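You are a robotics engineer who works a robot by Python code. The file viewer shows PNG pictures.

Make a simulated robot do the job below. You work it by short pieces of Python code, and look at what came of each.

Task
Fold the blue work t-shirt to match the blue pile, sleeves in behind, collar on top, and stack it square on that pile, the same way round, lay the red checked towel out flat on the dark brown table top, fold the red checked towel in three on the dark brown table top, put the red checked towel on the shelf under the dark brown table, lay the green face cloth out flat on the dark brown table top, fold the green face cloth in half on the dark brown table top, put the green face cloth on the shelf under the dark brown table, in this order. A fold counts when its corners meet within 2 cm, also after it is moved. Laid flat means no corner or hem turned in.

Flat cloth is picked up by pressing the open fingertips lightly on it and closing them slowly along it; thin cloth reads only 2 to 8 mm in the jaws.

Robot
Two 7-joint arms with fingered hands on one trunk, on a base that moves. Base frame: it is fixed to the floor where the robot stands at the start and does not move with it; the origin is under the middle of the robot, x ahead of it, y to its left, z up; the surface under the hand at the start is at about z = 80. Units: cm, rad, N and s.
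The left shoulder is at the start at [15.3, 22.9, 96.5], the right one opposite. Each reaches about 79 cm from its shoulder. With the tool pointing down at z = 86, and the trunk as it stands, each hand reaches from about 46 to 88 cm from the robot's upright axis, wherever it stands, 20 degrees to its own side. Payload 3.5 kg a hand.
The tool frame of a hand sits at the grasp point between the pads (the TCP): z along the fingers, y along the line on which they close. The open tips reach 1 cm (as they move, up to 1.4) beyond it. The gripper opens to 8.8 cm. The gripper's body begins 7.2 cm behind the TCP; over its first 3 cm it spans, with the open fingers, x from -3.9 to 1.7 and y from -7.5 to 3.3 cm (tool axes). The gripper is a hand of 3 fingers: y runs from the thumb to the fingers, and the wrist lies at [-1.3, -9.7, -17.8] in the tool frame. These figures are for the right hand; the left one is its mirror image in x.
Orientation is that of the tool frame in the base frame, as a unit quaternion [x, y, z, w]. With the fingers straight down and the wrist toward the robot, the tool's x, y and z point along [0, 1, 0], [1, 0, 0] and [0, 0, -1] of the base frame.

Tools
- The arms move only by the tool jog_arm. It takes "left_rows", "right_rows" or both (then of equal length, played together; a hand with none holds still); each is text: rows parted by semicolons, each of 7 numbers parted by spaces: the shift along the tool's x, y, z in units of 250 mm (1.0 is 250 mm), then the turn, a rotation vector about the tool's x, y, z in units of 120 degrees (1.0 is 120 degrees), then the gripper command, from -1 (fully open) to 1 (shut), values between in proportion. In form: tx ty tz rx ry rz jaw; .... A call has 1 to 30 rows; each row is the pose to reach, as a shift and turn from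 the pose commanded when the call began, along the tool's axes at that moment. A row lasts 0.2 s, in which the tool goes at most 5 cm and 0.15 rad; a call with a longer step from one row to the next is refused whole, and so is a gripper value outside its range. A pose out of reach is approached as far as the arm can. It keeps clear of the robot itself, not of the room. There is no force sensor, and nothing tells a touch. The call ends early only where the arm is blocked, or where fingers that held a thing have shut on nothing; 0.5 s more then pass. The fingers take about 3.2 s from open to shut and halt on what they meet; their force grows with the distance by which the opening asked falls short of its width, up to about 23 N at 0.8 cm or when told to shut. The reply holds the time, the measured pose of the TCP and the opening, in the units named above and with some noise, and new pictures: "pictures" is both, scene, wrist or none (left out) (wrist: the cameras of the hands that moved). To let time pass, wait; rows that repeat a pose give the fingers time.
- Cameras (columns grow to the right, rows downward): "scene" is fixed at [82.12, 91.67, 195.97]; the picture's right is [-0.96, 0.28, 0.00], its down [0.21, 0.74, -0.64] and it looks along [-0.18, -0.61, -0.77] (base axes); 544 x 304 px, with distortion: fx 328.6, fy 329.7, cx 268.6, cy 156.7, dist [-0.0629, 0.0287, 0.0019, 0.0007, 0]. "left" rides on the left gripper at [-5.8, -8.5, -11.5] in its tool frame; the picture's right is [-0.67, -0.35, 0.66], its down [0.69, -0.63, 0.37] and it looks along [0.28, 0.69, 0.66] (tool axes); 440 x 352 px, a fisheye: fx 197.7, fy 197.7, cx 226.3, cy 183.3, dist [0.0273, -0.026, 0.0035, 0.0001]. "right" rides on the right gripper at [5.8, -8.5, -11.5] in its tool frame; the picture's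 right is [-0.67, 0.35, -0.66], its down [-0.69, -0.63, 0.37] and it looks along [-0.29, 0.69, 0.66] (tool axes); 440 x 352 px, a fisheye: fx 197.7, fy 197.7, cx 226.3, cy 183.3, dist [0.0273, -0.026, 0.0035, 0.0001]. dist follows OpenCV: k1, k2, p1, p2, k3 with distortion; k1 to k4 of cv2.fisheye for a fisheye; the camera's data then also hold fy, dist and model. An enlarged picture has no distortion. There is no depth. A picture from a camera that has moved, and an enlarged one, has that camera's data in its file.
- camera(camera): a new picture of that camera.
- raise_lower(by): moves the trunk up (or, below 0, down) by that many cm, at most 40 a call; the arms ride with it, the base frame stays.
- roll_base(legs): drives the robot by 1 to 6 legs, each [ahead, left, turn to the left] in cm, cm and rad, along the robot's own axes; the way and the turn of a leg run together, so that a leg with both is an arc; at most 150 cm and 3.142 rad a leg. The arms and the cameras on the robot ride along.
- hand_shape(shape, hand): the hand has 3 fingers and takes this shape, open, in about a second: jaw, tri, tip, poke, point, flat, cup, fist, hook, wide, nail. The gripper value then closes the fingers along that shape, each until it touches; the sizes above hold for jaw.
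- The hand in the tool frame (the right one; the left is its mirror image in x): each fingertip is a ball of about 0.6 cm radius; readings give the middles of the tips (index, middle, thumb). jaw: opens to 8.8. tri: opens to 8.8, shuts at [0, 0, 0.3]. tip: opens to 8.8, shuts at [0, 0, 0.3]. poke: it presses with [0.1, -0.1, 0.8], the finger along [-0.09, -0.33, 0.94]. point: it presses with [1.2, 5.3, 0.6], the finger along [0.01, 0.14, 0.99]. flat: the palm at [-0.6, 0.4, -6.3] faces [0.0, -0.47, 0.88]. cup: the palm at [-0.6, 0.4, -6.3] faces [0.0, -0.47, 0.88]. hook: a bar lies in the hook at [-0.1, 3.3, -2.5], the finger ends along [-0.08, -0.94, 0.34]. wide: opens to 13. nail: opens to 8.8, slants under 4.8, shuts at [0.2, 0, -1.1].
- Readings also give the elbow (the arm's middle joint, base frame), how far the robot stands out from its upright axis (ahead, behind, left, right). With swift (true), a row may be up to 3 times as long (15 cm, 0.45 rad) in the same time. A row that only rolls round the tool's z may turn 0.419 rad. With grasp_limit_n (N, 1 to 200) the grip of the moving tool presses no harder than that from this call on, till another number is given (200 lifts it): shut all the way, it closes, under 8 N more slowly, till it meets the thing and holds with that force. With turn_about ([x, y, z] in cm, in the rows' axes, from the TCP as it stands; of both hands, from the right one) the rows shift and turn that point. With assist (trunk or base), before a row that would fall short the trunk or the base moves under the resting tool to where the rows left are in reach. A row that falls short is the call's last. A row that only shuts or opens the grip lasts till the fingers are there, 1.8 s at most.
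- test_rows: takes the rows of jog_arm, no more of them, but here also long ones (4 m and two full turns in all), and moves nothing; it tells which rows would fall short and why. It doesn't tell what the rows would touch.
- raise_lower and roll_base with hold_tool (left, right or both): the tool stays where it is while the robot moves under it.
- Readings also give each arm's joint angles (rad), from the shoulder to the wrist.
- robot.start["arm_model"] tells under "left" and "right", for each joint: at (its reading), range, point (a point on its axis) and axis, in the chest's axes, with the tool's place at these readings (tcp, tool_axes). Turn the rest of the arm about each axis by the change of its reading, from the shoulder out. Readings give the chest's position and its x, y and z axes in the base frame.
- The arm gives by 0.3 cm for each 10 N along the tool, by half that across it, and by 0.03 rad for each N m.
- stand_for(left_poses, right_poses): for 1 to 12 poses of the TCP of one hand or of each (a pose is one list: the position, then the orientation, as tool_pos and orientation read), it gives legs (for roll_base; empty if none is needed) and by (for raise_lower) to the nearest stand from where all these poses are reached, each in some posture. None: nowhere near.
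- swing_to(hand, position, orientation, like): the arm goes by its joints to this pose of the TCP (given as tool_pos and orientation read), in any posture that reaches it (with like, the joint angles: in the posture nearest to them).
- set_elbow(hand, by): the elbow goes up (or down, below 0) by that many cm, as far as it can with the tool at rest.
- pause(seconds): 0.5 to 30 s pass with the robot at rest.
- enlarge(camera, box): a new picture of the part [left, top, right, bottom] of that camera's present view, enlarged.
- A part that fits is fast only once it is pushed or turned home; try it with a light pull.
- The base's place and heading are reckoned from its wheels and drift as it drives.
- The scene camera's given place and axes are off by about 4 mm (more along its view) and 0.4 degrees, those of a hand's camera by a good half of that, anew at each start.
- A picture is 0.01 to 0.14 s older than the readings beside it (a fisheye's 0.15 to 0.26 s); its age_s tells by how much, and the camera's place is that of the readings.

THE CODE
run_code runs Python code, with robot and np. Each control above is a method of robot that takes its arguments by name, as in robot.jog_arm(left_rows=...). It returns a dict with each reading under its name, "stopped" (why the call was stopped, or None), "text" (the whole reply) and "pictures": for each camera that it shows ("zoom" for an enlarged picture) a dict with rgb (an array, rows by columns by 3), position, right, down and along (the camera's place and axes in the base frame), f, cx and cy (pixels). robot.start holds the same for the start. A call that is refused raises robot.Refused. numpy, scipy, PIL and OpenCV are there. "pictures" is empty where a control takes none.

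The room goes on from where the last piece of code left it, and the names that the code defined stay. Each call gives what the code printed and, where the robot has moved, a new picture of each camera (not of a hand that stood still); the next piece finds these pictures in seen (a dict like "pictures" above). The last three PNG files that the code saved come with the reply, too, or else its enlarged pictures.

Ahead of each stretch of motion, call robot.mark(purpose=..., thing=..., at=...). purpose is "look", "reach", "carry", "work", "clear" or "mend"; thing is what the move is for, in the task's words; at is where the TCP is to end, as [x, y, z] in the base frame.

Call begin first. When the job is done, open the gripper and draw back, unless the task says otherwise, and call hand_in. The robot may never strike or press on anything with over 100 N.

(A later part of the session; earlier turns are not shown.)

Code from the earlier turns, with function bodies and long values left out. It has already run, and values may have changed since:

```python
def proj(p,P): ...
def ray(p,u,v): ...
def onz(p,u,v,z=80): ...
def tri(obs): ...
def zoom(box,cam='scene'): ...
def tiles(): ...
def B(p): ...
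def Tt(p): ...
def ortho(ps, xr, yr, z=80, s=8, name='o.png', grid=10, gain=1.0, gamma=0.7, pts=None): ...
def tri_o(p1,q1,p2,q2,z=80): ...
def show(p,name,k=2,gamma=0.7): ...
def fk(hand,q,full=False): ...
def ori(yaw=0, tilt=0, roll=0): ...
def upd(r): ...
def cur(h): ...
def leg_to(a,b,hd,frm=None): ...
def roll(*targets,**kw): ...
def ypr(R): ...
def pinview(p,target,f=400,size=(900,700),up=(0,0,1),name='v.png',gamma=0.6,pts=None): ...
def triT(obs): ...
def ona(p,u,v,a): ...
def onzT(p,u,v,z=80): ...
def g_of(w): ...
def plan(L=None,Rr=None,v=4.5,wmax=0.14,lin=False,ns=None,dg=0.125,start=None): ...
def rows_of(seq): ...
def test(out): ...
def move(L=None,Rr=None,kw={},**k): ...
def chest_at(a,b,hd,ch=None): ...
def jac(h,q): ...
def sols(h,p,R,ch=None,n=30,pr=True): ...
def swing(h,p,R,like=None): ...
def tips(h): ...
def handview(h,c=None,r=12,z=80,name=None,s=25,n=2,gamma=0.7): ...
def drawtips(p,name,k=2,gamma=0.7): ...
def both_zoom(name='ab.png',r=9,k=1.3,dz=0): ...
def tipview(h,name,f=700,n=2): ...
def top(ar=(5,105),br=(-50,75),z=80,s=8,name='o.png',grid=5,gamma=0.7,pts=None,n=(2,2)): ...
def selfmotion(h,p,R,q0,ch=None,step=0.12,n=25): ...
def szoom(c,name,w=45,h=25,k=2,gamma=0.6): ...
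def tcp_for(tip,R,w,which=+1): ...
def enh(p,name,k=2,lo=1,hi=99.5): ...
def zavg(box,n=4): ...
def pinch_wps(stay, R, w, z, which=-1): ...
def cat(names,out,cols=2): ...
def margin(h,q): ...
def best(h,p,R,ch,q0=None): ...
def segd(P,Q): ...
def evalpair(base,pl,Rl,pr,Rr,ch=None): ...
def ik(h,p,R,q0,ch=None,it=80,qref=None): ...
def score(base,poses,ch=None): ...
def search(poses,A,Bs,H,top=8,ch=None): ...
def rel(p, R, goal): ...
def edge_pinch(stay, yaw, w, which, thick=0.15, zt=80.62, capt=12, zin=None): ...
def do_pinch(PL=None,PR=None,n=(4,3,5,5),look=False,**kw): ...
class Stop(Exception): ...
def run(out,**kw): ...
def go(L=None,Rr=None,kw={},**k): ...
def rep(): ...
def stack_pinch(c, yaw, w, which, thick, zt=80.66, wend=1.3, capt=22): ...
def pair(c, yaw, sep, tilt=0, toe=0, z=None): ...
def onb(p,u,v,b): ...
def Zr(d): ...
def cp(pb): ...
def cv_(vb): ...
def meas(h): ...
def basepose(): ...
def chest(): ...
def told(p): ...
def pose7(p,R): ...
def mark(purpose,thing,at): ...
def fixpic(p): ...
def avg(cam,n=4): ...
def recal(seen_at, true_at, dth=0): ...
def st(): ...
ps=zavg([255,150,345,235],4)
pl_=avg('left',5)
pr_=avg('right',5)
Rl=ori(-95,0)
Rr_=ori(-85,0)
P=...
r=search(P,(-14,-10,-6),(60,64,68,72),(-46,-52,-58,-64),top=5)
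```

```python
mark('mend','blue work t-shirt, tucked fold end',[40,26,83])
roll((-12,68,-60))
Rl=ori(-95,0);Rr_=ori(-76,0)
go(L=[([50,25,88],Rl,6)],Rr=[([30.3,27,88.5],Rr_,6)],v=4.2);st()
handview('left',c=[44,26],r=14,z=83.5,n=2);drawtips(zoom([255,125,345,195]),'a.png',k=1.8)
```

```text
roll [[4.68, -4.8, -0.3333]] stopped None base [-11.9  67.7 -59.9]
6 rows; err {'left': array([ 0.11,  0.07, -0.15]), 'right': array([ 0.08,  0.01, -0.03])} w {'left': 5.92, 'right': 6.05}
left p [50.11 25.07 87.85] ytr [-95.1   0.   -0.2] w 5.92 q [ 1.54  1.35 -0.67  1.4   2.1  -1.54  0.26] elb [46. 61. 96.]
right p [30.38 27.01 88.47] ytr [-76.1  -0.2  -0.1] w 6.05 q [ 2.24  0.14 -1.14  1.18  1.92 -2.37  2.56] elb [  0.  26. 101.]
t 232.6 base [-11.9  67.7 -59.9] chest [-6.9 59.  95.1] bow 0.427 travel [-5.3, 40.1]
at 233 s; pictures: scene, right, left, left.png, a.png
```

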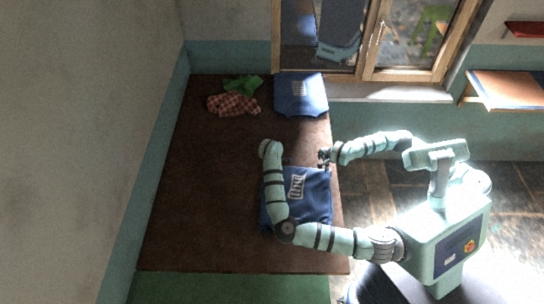

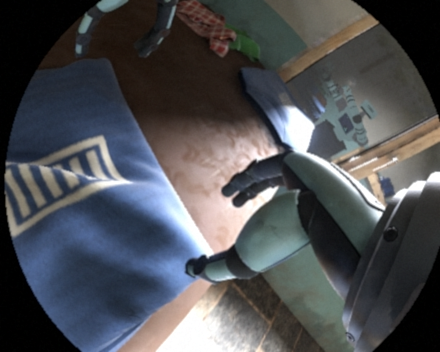

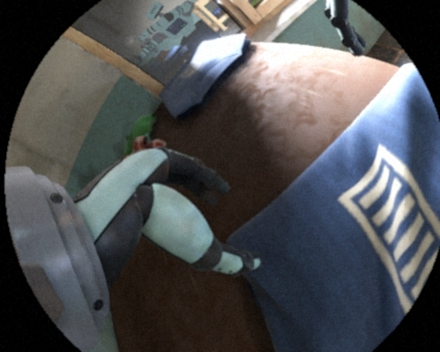

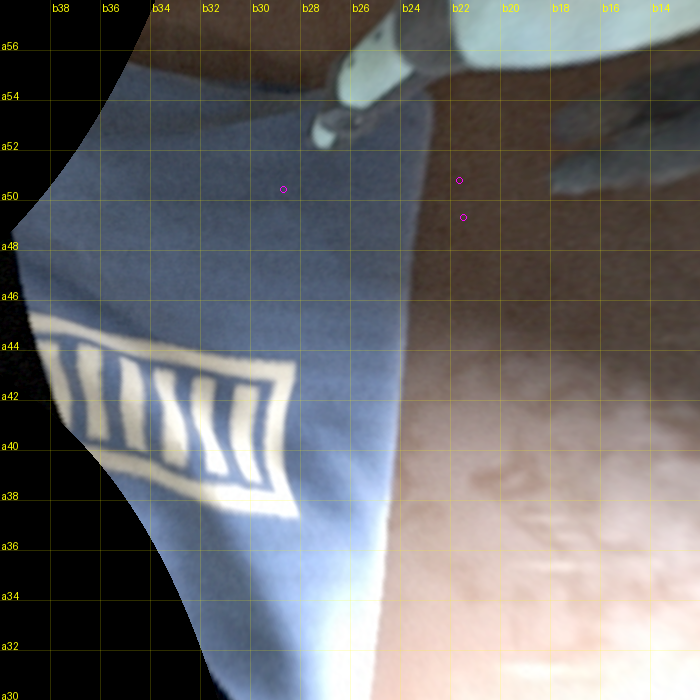

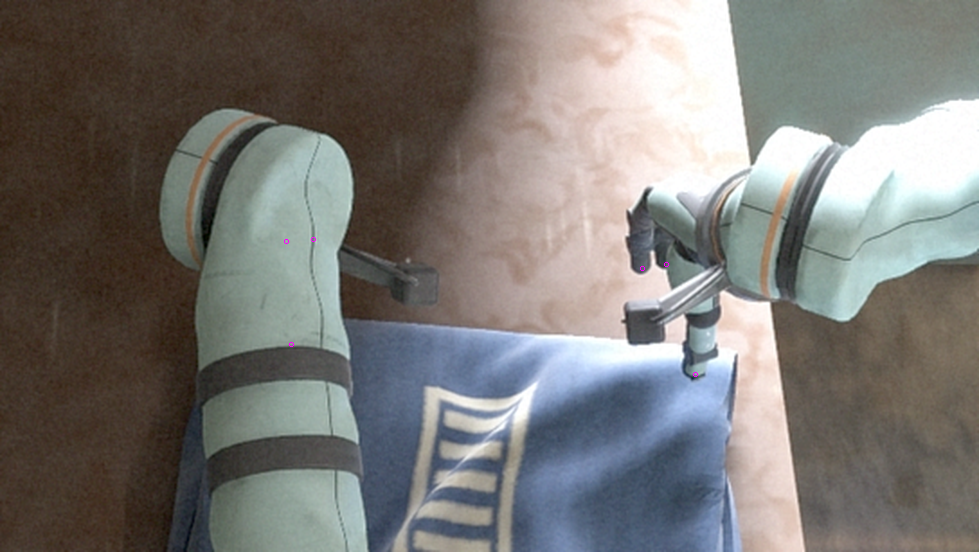

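```python
go(L=[([50,24.8,82.7],Rl,6)],Rr=[([30.3,26.8,83.0],Rr_,6)],v=1.8)
go(L=[(None,None,0),(None,None,0)],Rr=[(None,None,0),(None,None,0)],ns=[12,2],kw=dict(grasp_limit_n=9));rep()
go(L=[([50,24.3,88],ori(-95,12)),([50,23.8,92.5],ori(-95,32))],Rr=[([30.3,26.3,88],ori(-76,12)),([30.3,25.8,92.5],ori(-74,31))],v=1.8);rep()
tipview('left','l1.png',f=400);tipview('right','r1.png',f=400);cat(['l1.png','r1.png'],'c.png');szoom([40,28,87],'a.png',w=60,h=38);
```

```text
4 rows; err {'left': array([ 0.04,  0.04, -0.06]), 'right': array([ 0.  , -0.05,  0.01])} w {'left': 5.92, 'right': 5.81}
14 rows; err {'left': array([ 0.04,  0.05, -0.04]), 'right': array([ 0.  , -0.05,  0.01])} w {'left': 1.29, 'right': 0.95}
   left [50.04 24.85 82.66] cmd z 82.70 ytr [-95.1   0.   -0.2] tipz [82.48 82.4  82.58] [[-0.45, 0.95, 0.18], [0.94, 1.21, 0.26], [-0.07, -0.67, 0.08]] w 1.29
   right [30.3  26.75 83.01] cmd z 83.00 ytr [-76.1  -0.2  -0.1] tipz [82.78 82.83 82.88] [[0.57, 0.93, 0.23], [-0.93, 1.08, 0.18], [0.2, -0.58, 0.13]] w 0.95
6 rows; err {'left': array([ 0.01, -0.01, -0.05]), 'right': array([ 0.05, -0.02, -0.03])} w {'left': 1.22, 'right': 0.75}
   left [50.01 23.79 92.45] cmd z 92.50 ytr [-94.8  32.1  -0.1] tipz [92.74 92.93 92.03] [[-0.53, 0.88, 0.21], [0.95, 1.16, 0.16], [-0.07, -0.67, 0.08]] w 1.22
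   right [30.35 25.78 92.47] cmd z 92.50 ytr [-74.1  31.    0.1] tipz [92.75 92.72 92.21] [[0.57, 0.93, 0.23], [-0.87, 0.98, 0.3], [0.13, -0.38, 0.07]] w 0.75
at 242 s; pictures: scene, right, left, c.png, a.png
```

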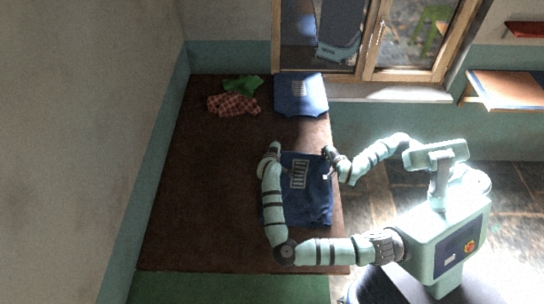

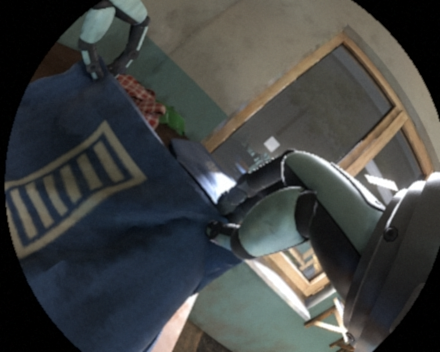

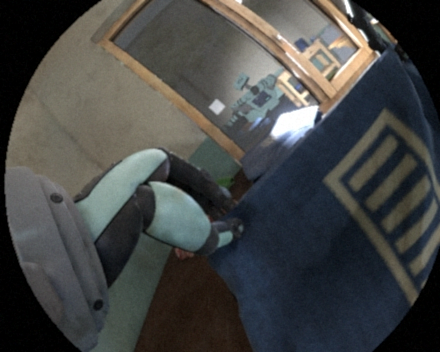

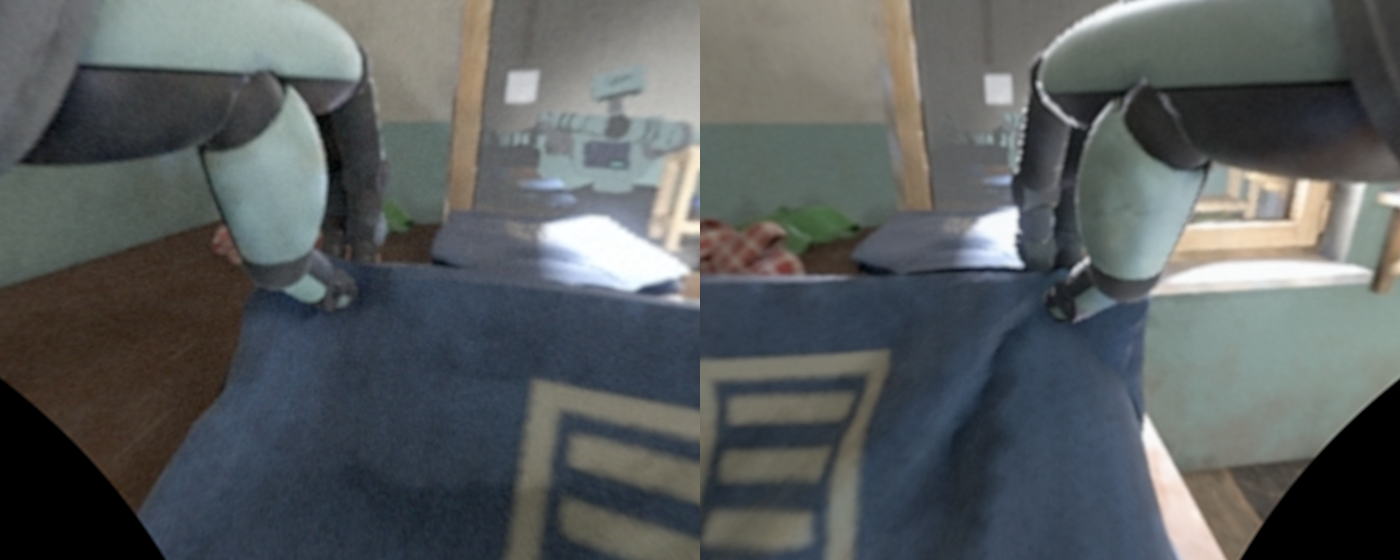

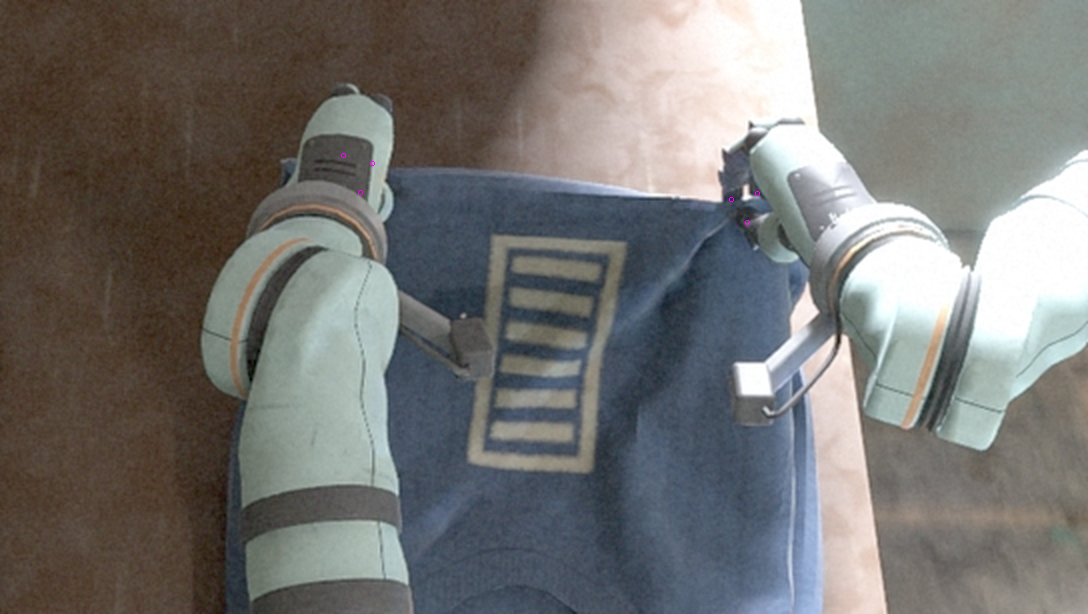

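```python
go(L=[([50,26,89.5],ori(-95,38)),([50,30.5,86.3],ori(-95,36))],Rr=[([30.3,28,89.5],ori(-73,36)),([30.3,32.5,86.3],ori(-71,33))],v=1.6);rep()
szoom([40,28,85],'a.png',w=60,h=38);tipview('left','l1.png',f=400);tipview('right','r1.png',f=400);cat(['l1.png','r1.png'],'c.png')
```

```text
6 right hand would fall short: row 2, 3, 4, 5, 6 (row 2: the arm would meet the robot's body; short by 0.7 cm and 0.017 rad; the last pose is in reach with the trunk moved by 10.0 cm; with assist the robot looks for a place from which the rows are in reach)
left fingertips at the last pose, as now bent (base frame): [[57.4, 15.1, 86.6], [58.7, 14.5, 86.7], [58.2, 16.2, 85.8]]
right fingertips at the last pose, as now bent (base frame): [[40.2, 21.9, 86.5], [38.7, 21.7, 86.5], [39.7, 23.0, 86.0]]
Traceback (most recent call last):
  File "code94", line 2, in <module>
    go(L=[([50,26,89.5],ori(-95,38)),([50,30.5,86.3],ori(-95,36))],Rr=[([30.3,28,89.5],ori(-73,36)),([30.3,32.5,86.3],ori(-71,33))],v=1.6);rep()
    ~~^^^^^^^^^^^^^^^^^^^^^^^^^^^^^^^^^^^^^^^^^^^^^^^^^^^^^^^^^^^^^^^^^^^^^^^^^^^^^^^^^^^^^^^^^^^^^^^^^^^^^^^^^^^^^^^^^^^^^^^^^^^^^^^^^^^^
  File "code45", line 22, in go
    if 'short' in r['text']: print(N,r['text']);raise Stop()
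                                                ^^^^^^^^^^^^
Stop
at 242 s; pictures: scene
```

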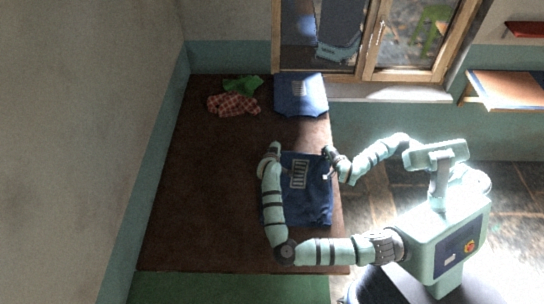

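```python
def ok(L=None,Rr=None,**k):
    o=plan(L,Rr,**k);N=len(next(iter(o.values())))-1
    idx=[0]+sorted(set(np.linspace(1,N,min(N,30)).round().astype(int)))
    r=robot.test_rows(**{h+'_rows':rows_of([s[i] for i in idx]) for h,s in o.items()})
    if 'short' in r['text']: print(r['text'].split('\n')[0][:260])
    return 'short' not in r['text']
L=[([50,26,89.5],ori(-95,36)),([50,30.5,86.3],ori(-95,36))]
for y1,y2,t in[(-66,-58,31),(-62,-52,31),(-60,-48,28)]:
    Rr=[([30.3,28,89.5],ori(y1,t)),([30.3,32.5,86.3],ori(y2,t))]
    if ok(L,Rr,v=1.6): break
print(y1,y2,t);go(L,Rr,v=1.6);st()
szoom([40,28,85],'a.png',w=60,h=38);tipview('left','l1.png',f=400);tipview('right','r1.png',f=400);cat(['l1.png','r1.png'],'c.png')
```

```text
-66 -58 31
6 rows; err {'left': array([ 0.05, -0.02, -0.06]), 'right': array([ 0.04, -0.01, -0.02])} w {'left': 1.22, 'right': 0.75}
left p [50.05 30.48 86.24] ytr [-95.   36.1  -0. ] w 1.22 q [ 0.49  1.46  0.13  1.79  2.14 -0.65 -0.35] elb [44. 76. 90.]
right p [30.34 32.49 86.28] ytr [-58.   31.   -0.1] w 0.75 q [ 2.21  0.12 -1.37  1.65  1.49 -2.4   2.75] elb [  1.  26. 100.]
t 244.8 base [-11.9  67.7 -59.9] chest [-7.  59.2 95.2] bow 0.424 travel [-5.3, 40.1]
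at 246 s; pictures: scene, right, left, a.png, c.png
```

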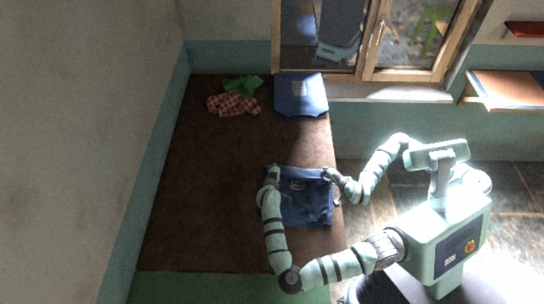

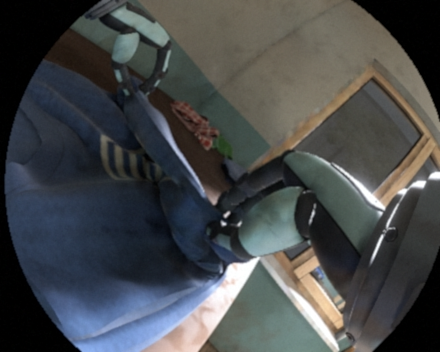

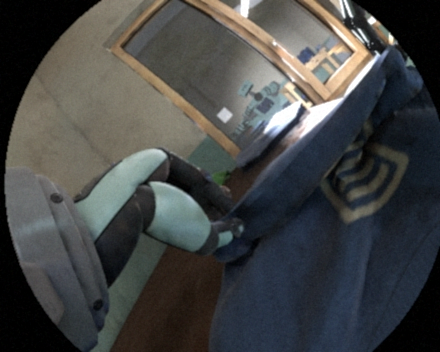

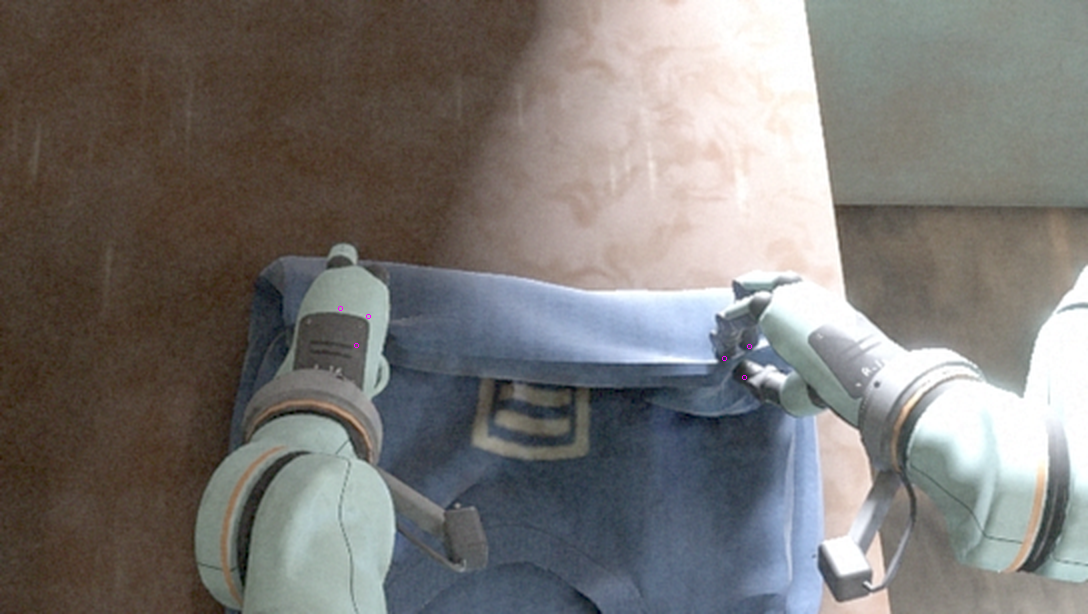

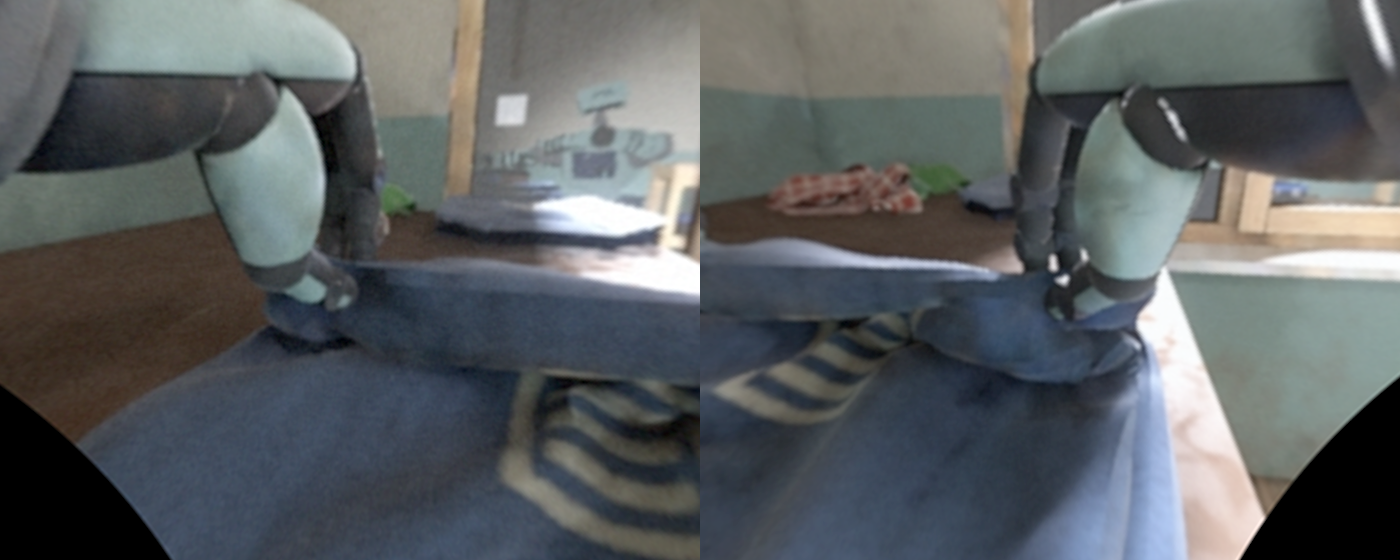

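```python
pl0,pr0=cur('left')[0],cur('right')[0]
go(L=[(pl0+[0,0,-0.6],ori(-95,22),4.5),(pl0+[0,-1.5,3.5],ori(-95,8),6),([50,23.5,90],ori(-95,0),6)],Rr=[(pr0+[0,0,-0.6],ori(-62,18),4.5),(pr0+[0,-1.5,3.5],ori(-68,8),6),([30,25.5,90],ori(-76,0),6)],ns=[7,3,2]);st()
ps=zavg([255,140,345,200],3);drawtips(ps,'a.png',k=1.8)
pl_=avg('left',4);vl=pinview(pl_,[44,27,83],f=520,size=(700,560),name='l.png',gamma=0.6)
pr_=avg('right',4);vr=pinview(pr_,[35,28,83],f=520,size=(700,560),name='r.png',gamma=0.6);cat(['l.png','r.png'],'c.png')
```

```text
12 right hand would fall short: row 9, 10 (row 9: the arm would meet the robot's body; short by 0.6 cm and 0.017 rad; another posture of the arm reaches the last pose; with assist the robot looks for a place from which the rows are in reach)
left fingertips at the last pose, as now bent (base frame): [[55.6, 8.3, 89.7], [56.8, 7.6, 89.7], [56.5, 9.6, 89.8]]
right fingertips at the last pose, as now bent (base frame): [[38.0, 15.1, 89.7], [36.5, 15.2, 89.8], [37.6, 16.4, 89.9]]
Traceback (most recent call last):
  File "code96", line 3, in <module>
    go(L=[(pl0+[0,0,-0.6],ori(-95,22),4.5),(pl0+[0,-1.5,3.5],ori(-95,8),6),([50,23.5,90],ori(-95,0),6)],Rr=[(pr0+[0,0,-0.6],ori(-62,18),4.5),(pr0+[0,-1.5,3.5],ori(-68,8),6),([30,25.5,90],ori(-76,0),6)],ns=[7,3,2]);st()
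    ~~^^^^^^^^^^^^^^^^^^^^^^^^^^^^^^^^^^^^^^^^^^^^^^^^^^^^^^^^^^^^^^^^^^^^^^^^^^^^^^^^^^^^^^^^^^^^^^^^^^^^^^^^^^^^^^^^^^^^^^^^^^^^^^^^^^^^^^^^^^^^^^^^^^^^^^^^^^^^^^^^^^^^^^^^^^^^^^^^^^^^^^^^^^^^^^^^^^^^^^^^^^^^^^^
  File "code45", line 22, in go
    if 'short' in r['text']: print(N,r['text']);raise Stop()
                                                ^^^^^^^^^^^^
Stop
at 246 s; pictures: scene
```

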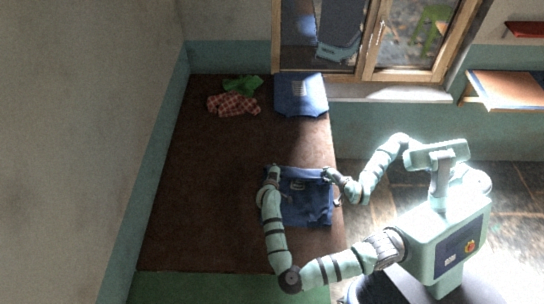

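```python
go(L=[(pl0+[0,0,-0.6],ori(-95,22),4.5),(pl0+[0,-1.5,3.5],ori(-95,8),6),([50,23.5,90],ori(-95,0),6)],Rr=[(pr0+[0,0,-0.6],ori(-56,18),4.5),(pr0+[0,-1.5,3.5],ori(-56,8),6),([30,25.5,90],ori(-62,0),6)],ns=[7,3,2]);st()
ps=zavg([255,140,345,200],3);drawtips(ps,'a.png',k=1.8)
pl_=avg('left',4);vl=pinview(pl_,[44,27,83],f=520,size=(700,560),name='l.png',gamma=0.6)
pr_=avg('right',4);vr=pinview(pr_,[35,28,83],f=520,size=(700,560),name='r.png',gamma=0.6);cat(['l.png','r.png'],'c.png')
```

```text
12 rows; err {'left': array([ 0.03,  0.01, -0.06]), 'right': array([ 0.05, -0.02, -0.02])} w {'left': 5.95, 'right': 5.95}
left p [50.03 23.51 89.94] ytr [-95.   -0.3  -0.2] w 5.95 q [ 1.61  1.28 -0.65  1.32  2.09 -1.65  0.29] elb [45. 59. 96.]
right p [30.05 25.48 89.98] ytr [-61.7  -0.2  -0.1] w 5.95 q [ 2.18  0.23 -1.07  1.29  1.78 -2.22  2.22] elb [ -2.  23. 101.]
t 248.5 base [-11.9  67.7 -59.9] chest [-7.  59.  95.2] bow 0.425 travel [-5.3, 40.1]
at 249 s; pictures: scene, right, left, a.png, c.png
```

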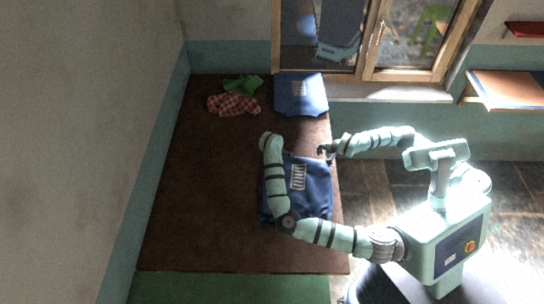

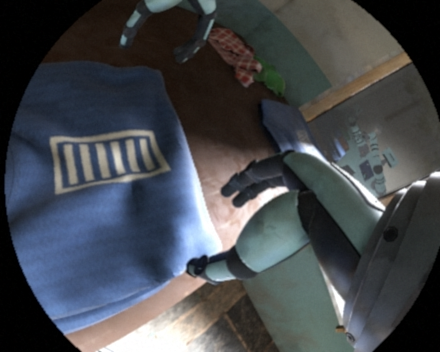

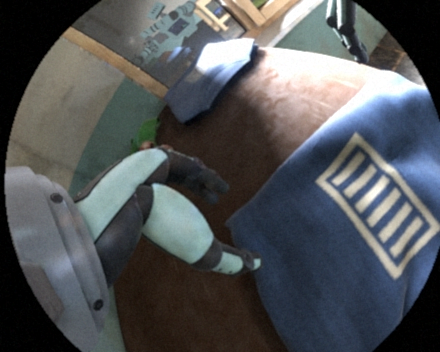

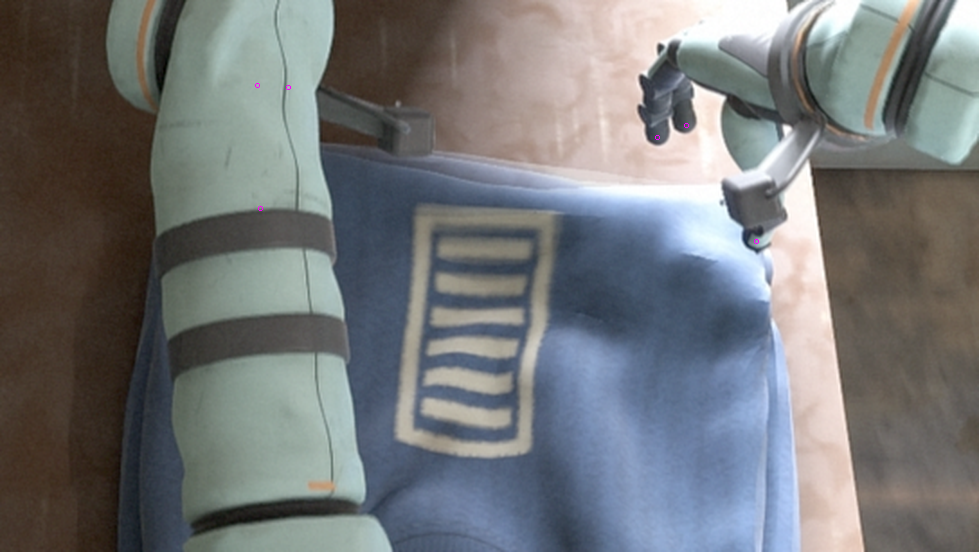

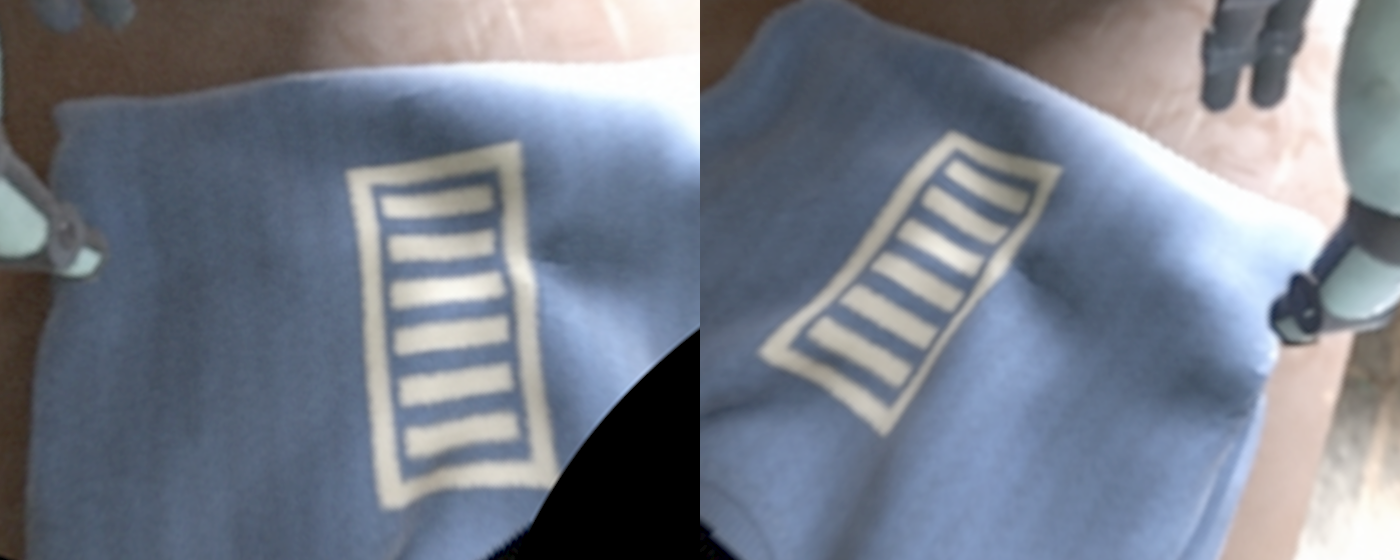

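```python
for nm,s_,l_,r_ in[('print far-fold',(417,205),(347,172),(250,130)),('print near-fold',(560,212),(521,142),(363,168)),('print near-top',(531,452),(556,485),(185,436)),('print far-top',(394,440),(383,509),(58,354))]:
    print(nm,triT([(ps,s_[0]/1.8,s_[1]/1.8),(vl,*l_),(vr,*r_)]))
print('far corner',triT([(vl,57,104),(vr,118,0)]))
top(ar=(15,70),br=(5,65),s=15,n=(1,2),z=82);
ortho(pr_,(20,60),(8,45),z=82,s=16,grid=2,name='o2.png');ortho(pl_,(20,60),(8,45),z=82,s=16,grid=2,name='o3.png');cat(['o2.png','o3.png'],'c.png')
```

```text
print far-fold (array([43. , 22.3, 82.7]), [0.78, 0.29, 0.64])
print near-fold (array([36.5, 23.2, 84.1]), [0.46, 0.19, 0.4])
print near-top (array([38. , 35.4, 82.2]), [0.36, 0.3, 0.48])
print far-top (array([44.1, 35. , 82.3]), [0.38, 0.24, 0.52])
far corner (array([55. , 16.9, 81.8]), [0.51, 0.51])
at 249 s; pictures: o.png, c.png
```

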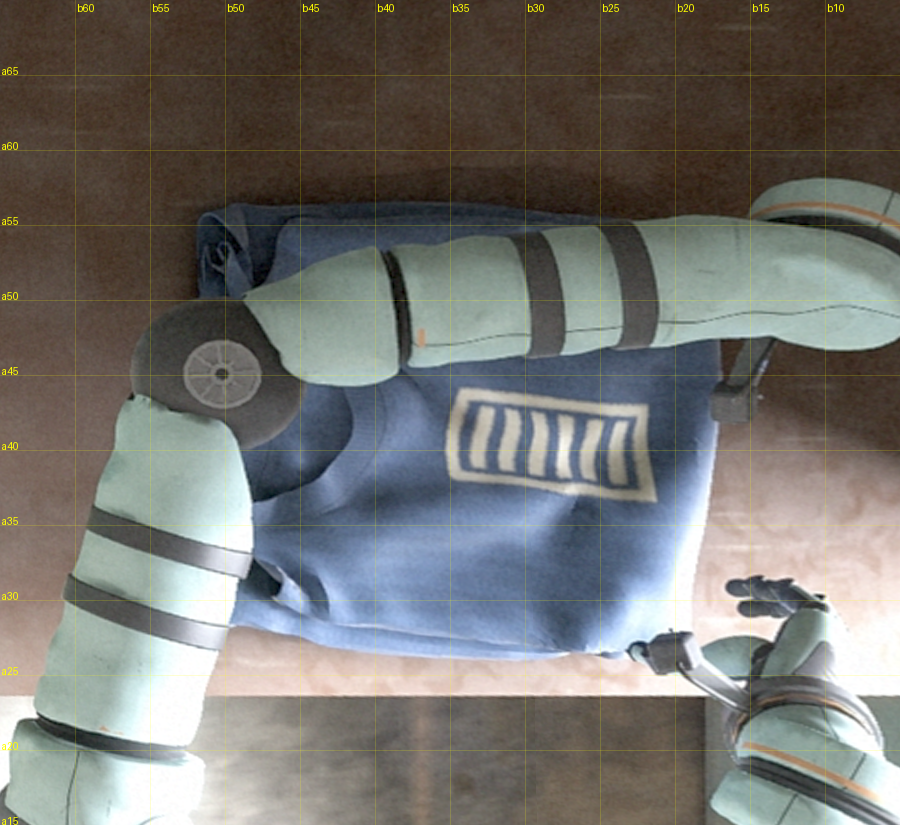

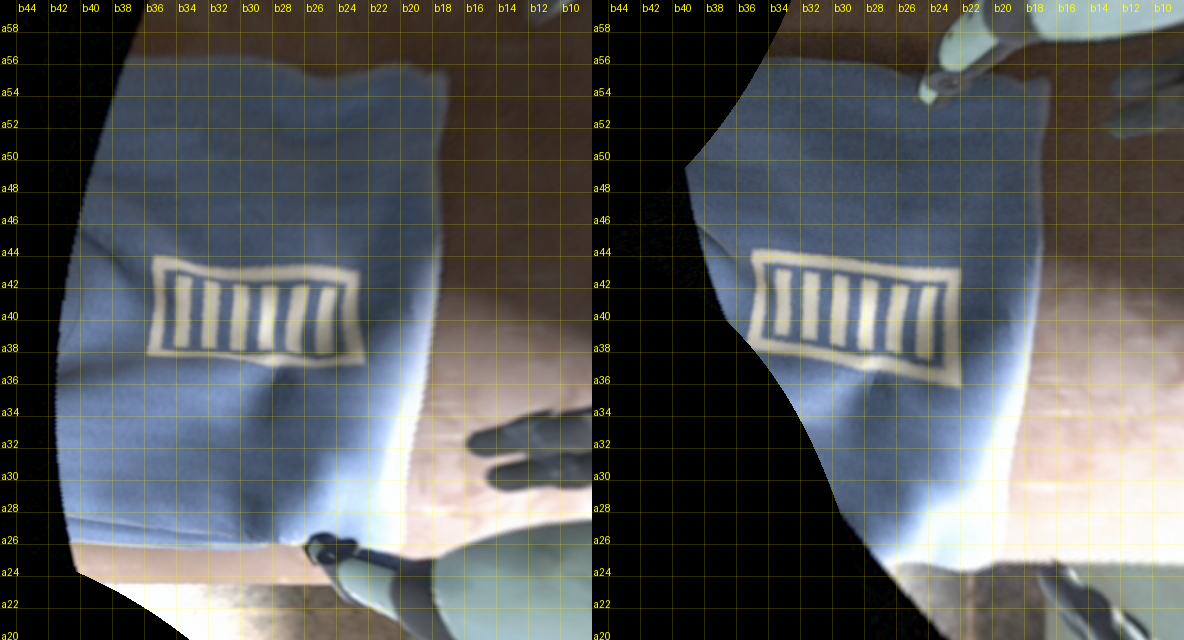

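```python
PL=stack_pinch((51.2,18.8),-93,5.0,-1,1.2,zt=80.72,capt=16);PR=stack_pinch((30.0,20.9),-72,5.0,-1,1.2,zt=80.72,capt=14)
mark('reach','blue work t-shirt, fold end',PL[0][0])
go(L=[(PL[0][0]+[0,0,4.5],PL[0][1],5),PL[0]],Rr=[(PR[0][0]+[0,0,4.5],PR[0][1],5),PR[0]],ns=[3,4]);rep()
go(L=PL[1:]+[(None,None,0),(None,None,0)],Rr=PR[1:]+[(None,None,0),(None,None,0)],ns=[5,5,3,2],lin=True,kw=dict(grasp_limit_n=10));rep()
mark('carry','blue work t-shirt',[38.2,-42,84.5])
go(L=[([50.6,17.5,87],ori(-92,0))],Rr=[([29.4,19,87],ori(-70,0))],v=1.6);rep()
tipview('left','l1.png',f=400);tipview('right','r1.png',f=400);cat(['l1.png','r1.png'],'c.png');szoom([40,25,85],'a.png',w=60,h=38);
```

```text
7 rows; err {'left': array([ 0.01, -0.  ,  0.04]), 'right': array([-0.02, -0.  ,  0.08])} w {'left': 5.0, 'right': 5.07}
   left [51.21 18.8  81.61] cmd z 81.57 ytr [-93.2 -10.9   0.1] tipz [80.64 80.7  81.89] [[-0.55, 2.97, 0.41], [0.93, 3.1, 0.33], [-0.03, -3.1, 0.31]] w 5.0
   right [29.98 20.9  81.65] cmd z 81.57 ytr [-71.8 -11.    0.1] tipz [80.78 80.77 81.92] [[0.51, 3.1, 0.28], [-0.93, 3.01, 0.31], [-0.03, -3.18, 0.34]] w 5.07
15 rows; err {'left': array([ 0.01, -0.01,  0.14]), 'right': array([0.02, 0.05, 0.22])} w {'left': 1.33, 'right': 1.5}
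   left [51.21 18.79 81.45] cmd z 81.31 ytr [-93.3 -15.9  -0.1] tipz [80.97 80.87 81.49] [[-0.51, 1.06, 0.2], [0.86, 1.15, 0.27], [-0.12, -1.11, 0.28]] w 1.33
   right [30.02 20.95 81.49] cmd z 81.27 ytr [-71.9 -14.    0.2] tipz [81.   81.08 81.65] [[0.41, 1.07, 0.24], [-0.93, 1.14, 0.14], [0.05, -0.91, 0.06]] w 1.5
4 rows; err {'left': array([ 0.02, -0.01, -0.03]), 'right': array([ 0.04, -0.  ,  0.01])} w {'left': 1.19, 'right': 1.29}
   left [50.62 17.49 86.97] cmd z 87.00 ytr [-92.1  -0.2  -0.1] tipz [86.77 86.63 86.75] [[-0.51, 1.06, 0.2], [0.93, 1.11, 0.33], [-0.13, -0.79, 0.22]] w 1.19
   right [29.44 19.   87.01] cmd z 87.00 ytr [-70.   -0.2  -0.2] tipz [86.75 86.72 86.87] [[0.49, 1.03, 0.25], [-1.02, 1.09, 0.29], [0.14, -0.66, 0.14]] w 1.29
at 257 s; pictures: scene, right, left, c.png, a.png
```

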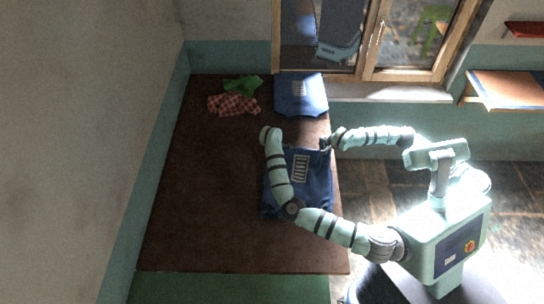

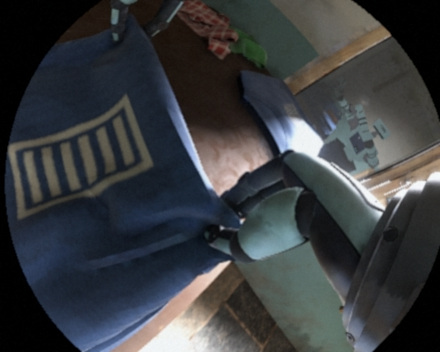

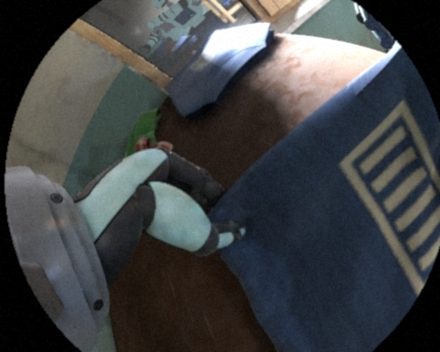

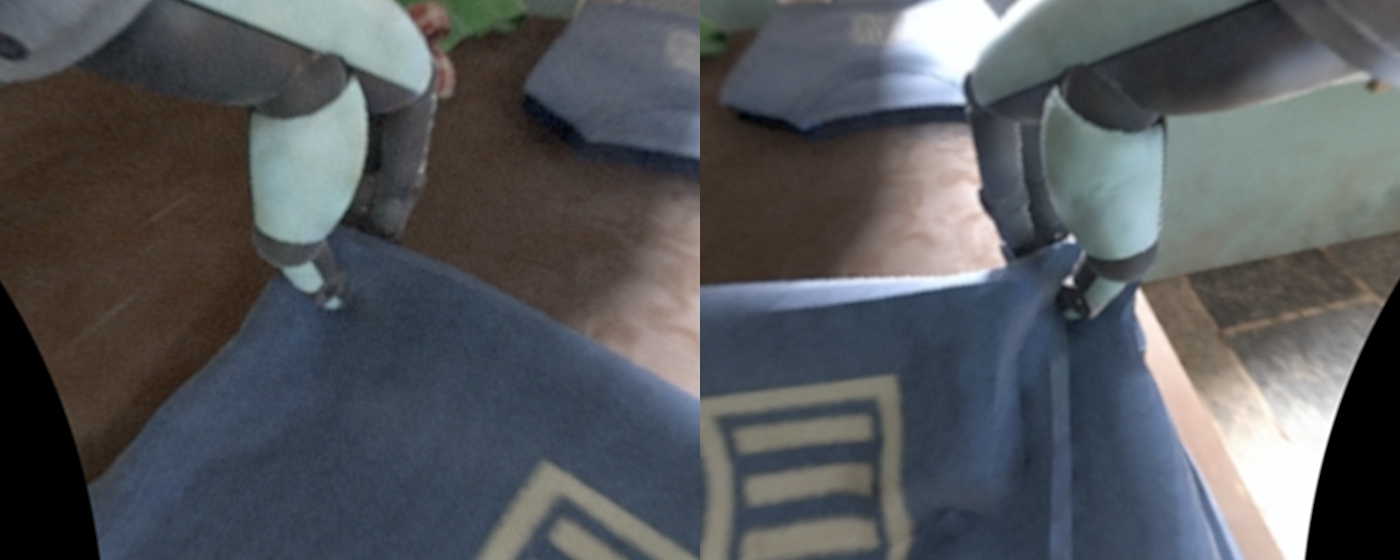

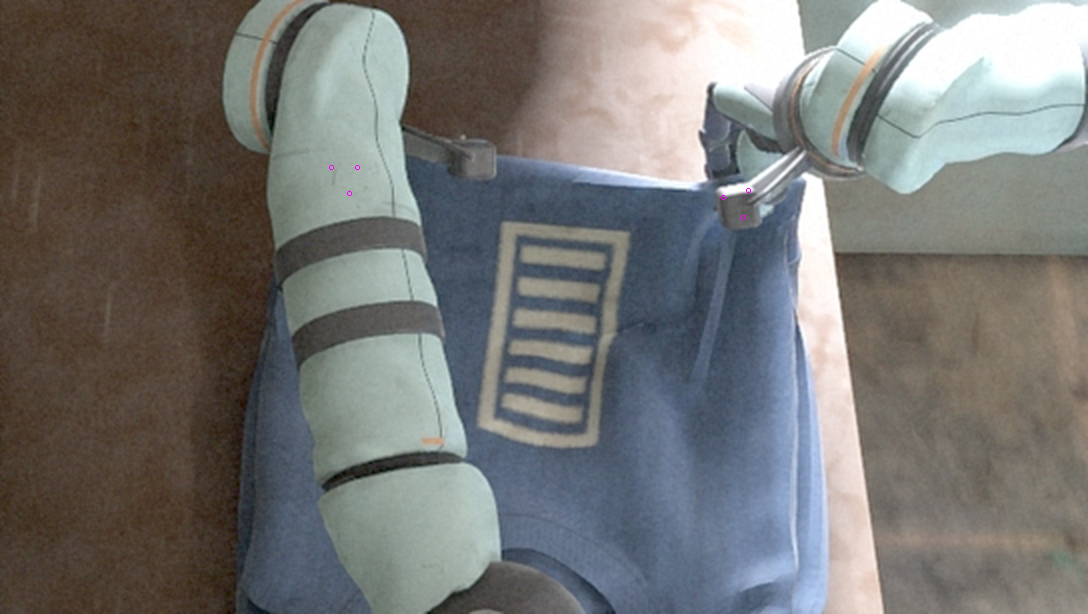

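```python
import inspect
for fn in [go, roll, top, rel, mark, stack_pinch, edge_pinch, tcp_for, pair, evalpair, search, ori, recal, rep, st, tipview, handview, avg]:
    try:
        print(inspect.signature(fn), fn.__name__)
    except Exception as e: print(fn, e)
print(basepose()); print(chest())
print(meas('left'), meas('right'))
rep()
top((15,105),(-50,72),80,6,3,'t.png',True)
```

```text
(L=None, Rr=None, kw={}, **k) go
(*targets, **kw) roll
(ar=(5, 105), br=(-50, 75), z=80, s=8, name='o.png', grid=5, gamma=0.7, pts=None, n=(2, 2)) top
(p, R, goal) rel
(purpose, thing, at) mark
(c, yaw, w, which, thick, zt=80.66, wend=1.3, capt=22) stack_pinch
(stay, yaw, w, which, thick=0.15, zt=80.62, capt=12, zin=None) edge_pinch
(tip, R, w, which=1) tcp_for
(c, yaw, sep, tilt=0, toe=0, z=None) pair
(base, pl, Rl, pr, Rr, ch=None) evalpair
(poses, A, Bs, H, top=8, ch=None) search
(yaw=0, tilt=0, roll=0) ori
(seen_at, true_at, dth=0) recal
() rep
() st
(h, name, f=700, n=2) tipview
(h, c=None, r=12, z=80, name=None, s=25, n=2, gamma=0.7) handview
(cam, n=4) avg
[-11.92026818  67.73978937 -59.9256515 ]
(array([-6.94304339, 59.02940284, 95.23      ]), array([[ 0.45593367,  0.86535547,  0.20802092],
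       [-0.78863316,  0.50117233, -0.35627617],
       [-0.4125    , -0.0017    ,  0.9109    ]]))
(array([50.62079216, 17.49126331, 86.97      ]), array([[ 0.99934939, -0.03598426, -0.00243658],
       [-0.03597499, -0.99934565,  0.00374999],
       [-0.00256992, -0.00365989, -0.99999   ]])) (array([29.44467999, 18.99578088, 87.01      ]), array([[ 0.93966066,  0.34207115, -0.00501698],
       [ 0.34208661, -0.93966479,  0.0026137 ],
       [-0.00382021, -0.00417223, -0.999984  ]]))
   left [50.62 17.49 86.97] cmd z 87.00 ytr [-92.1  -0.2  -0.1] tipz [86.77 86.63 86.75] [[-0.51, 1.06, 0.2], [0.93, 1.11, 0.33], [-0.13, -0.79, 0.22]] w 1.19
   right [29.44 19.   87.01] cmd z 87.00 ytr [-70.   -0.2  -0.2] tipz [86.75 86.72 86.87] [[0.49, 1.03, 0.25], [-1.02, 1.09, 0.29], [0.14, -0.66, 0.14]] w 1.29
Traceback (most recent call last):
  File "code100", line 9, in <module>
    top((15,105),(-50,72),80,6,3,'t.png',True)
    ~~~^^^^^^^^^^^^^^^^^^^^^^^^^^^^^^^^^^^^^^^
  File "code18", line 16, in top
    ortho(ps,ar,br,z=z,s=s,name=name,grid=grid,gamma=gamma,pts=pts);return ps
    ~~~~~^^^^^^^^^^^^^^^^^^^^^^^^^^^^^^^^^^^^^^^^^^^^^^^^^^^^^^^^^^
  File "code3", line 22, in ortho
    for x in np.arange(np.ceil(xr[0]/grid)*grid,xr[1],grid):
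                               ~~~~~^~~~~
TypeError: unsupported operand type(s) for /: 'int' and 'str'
at 257 s; pictures: 676_zoom.png, 677_zoom.png, 678_zoom.png
```

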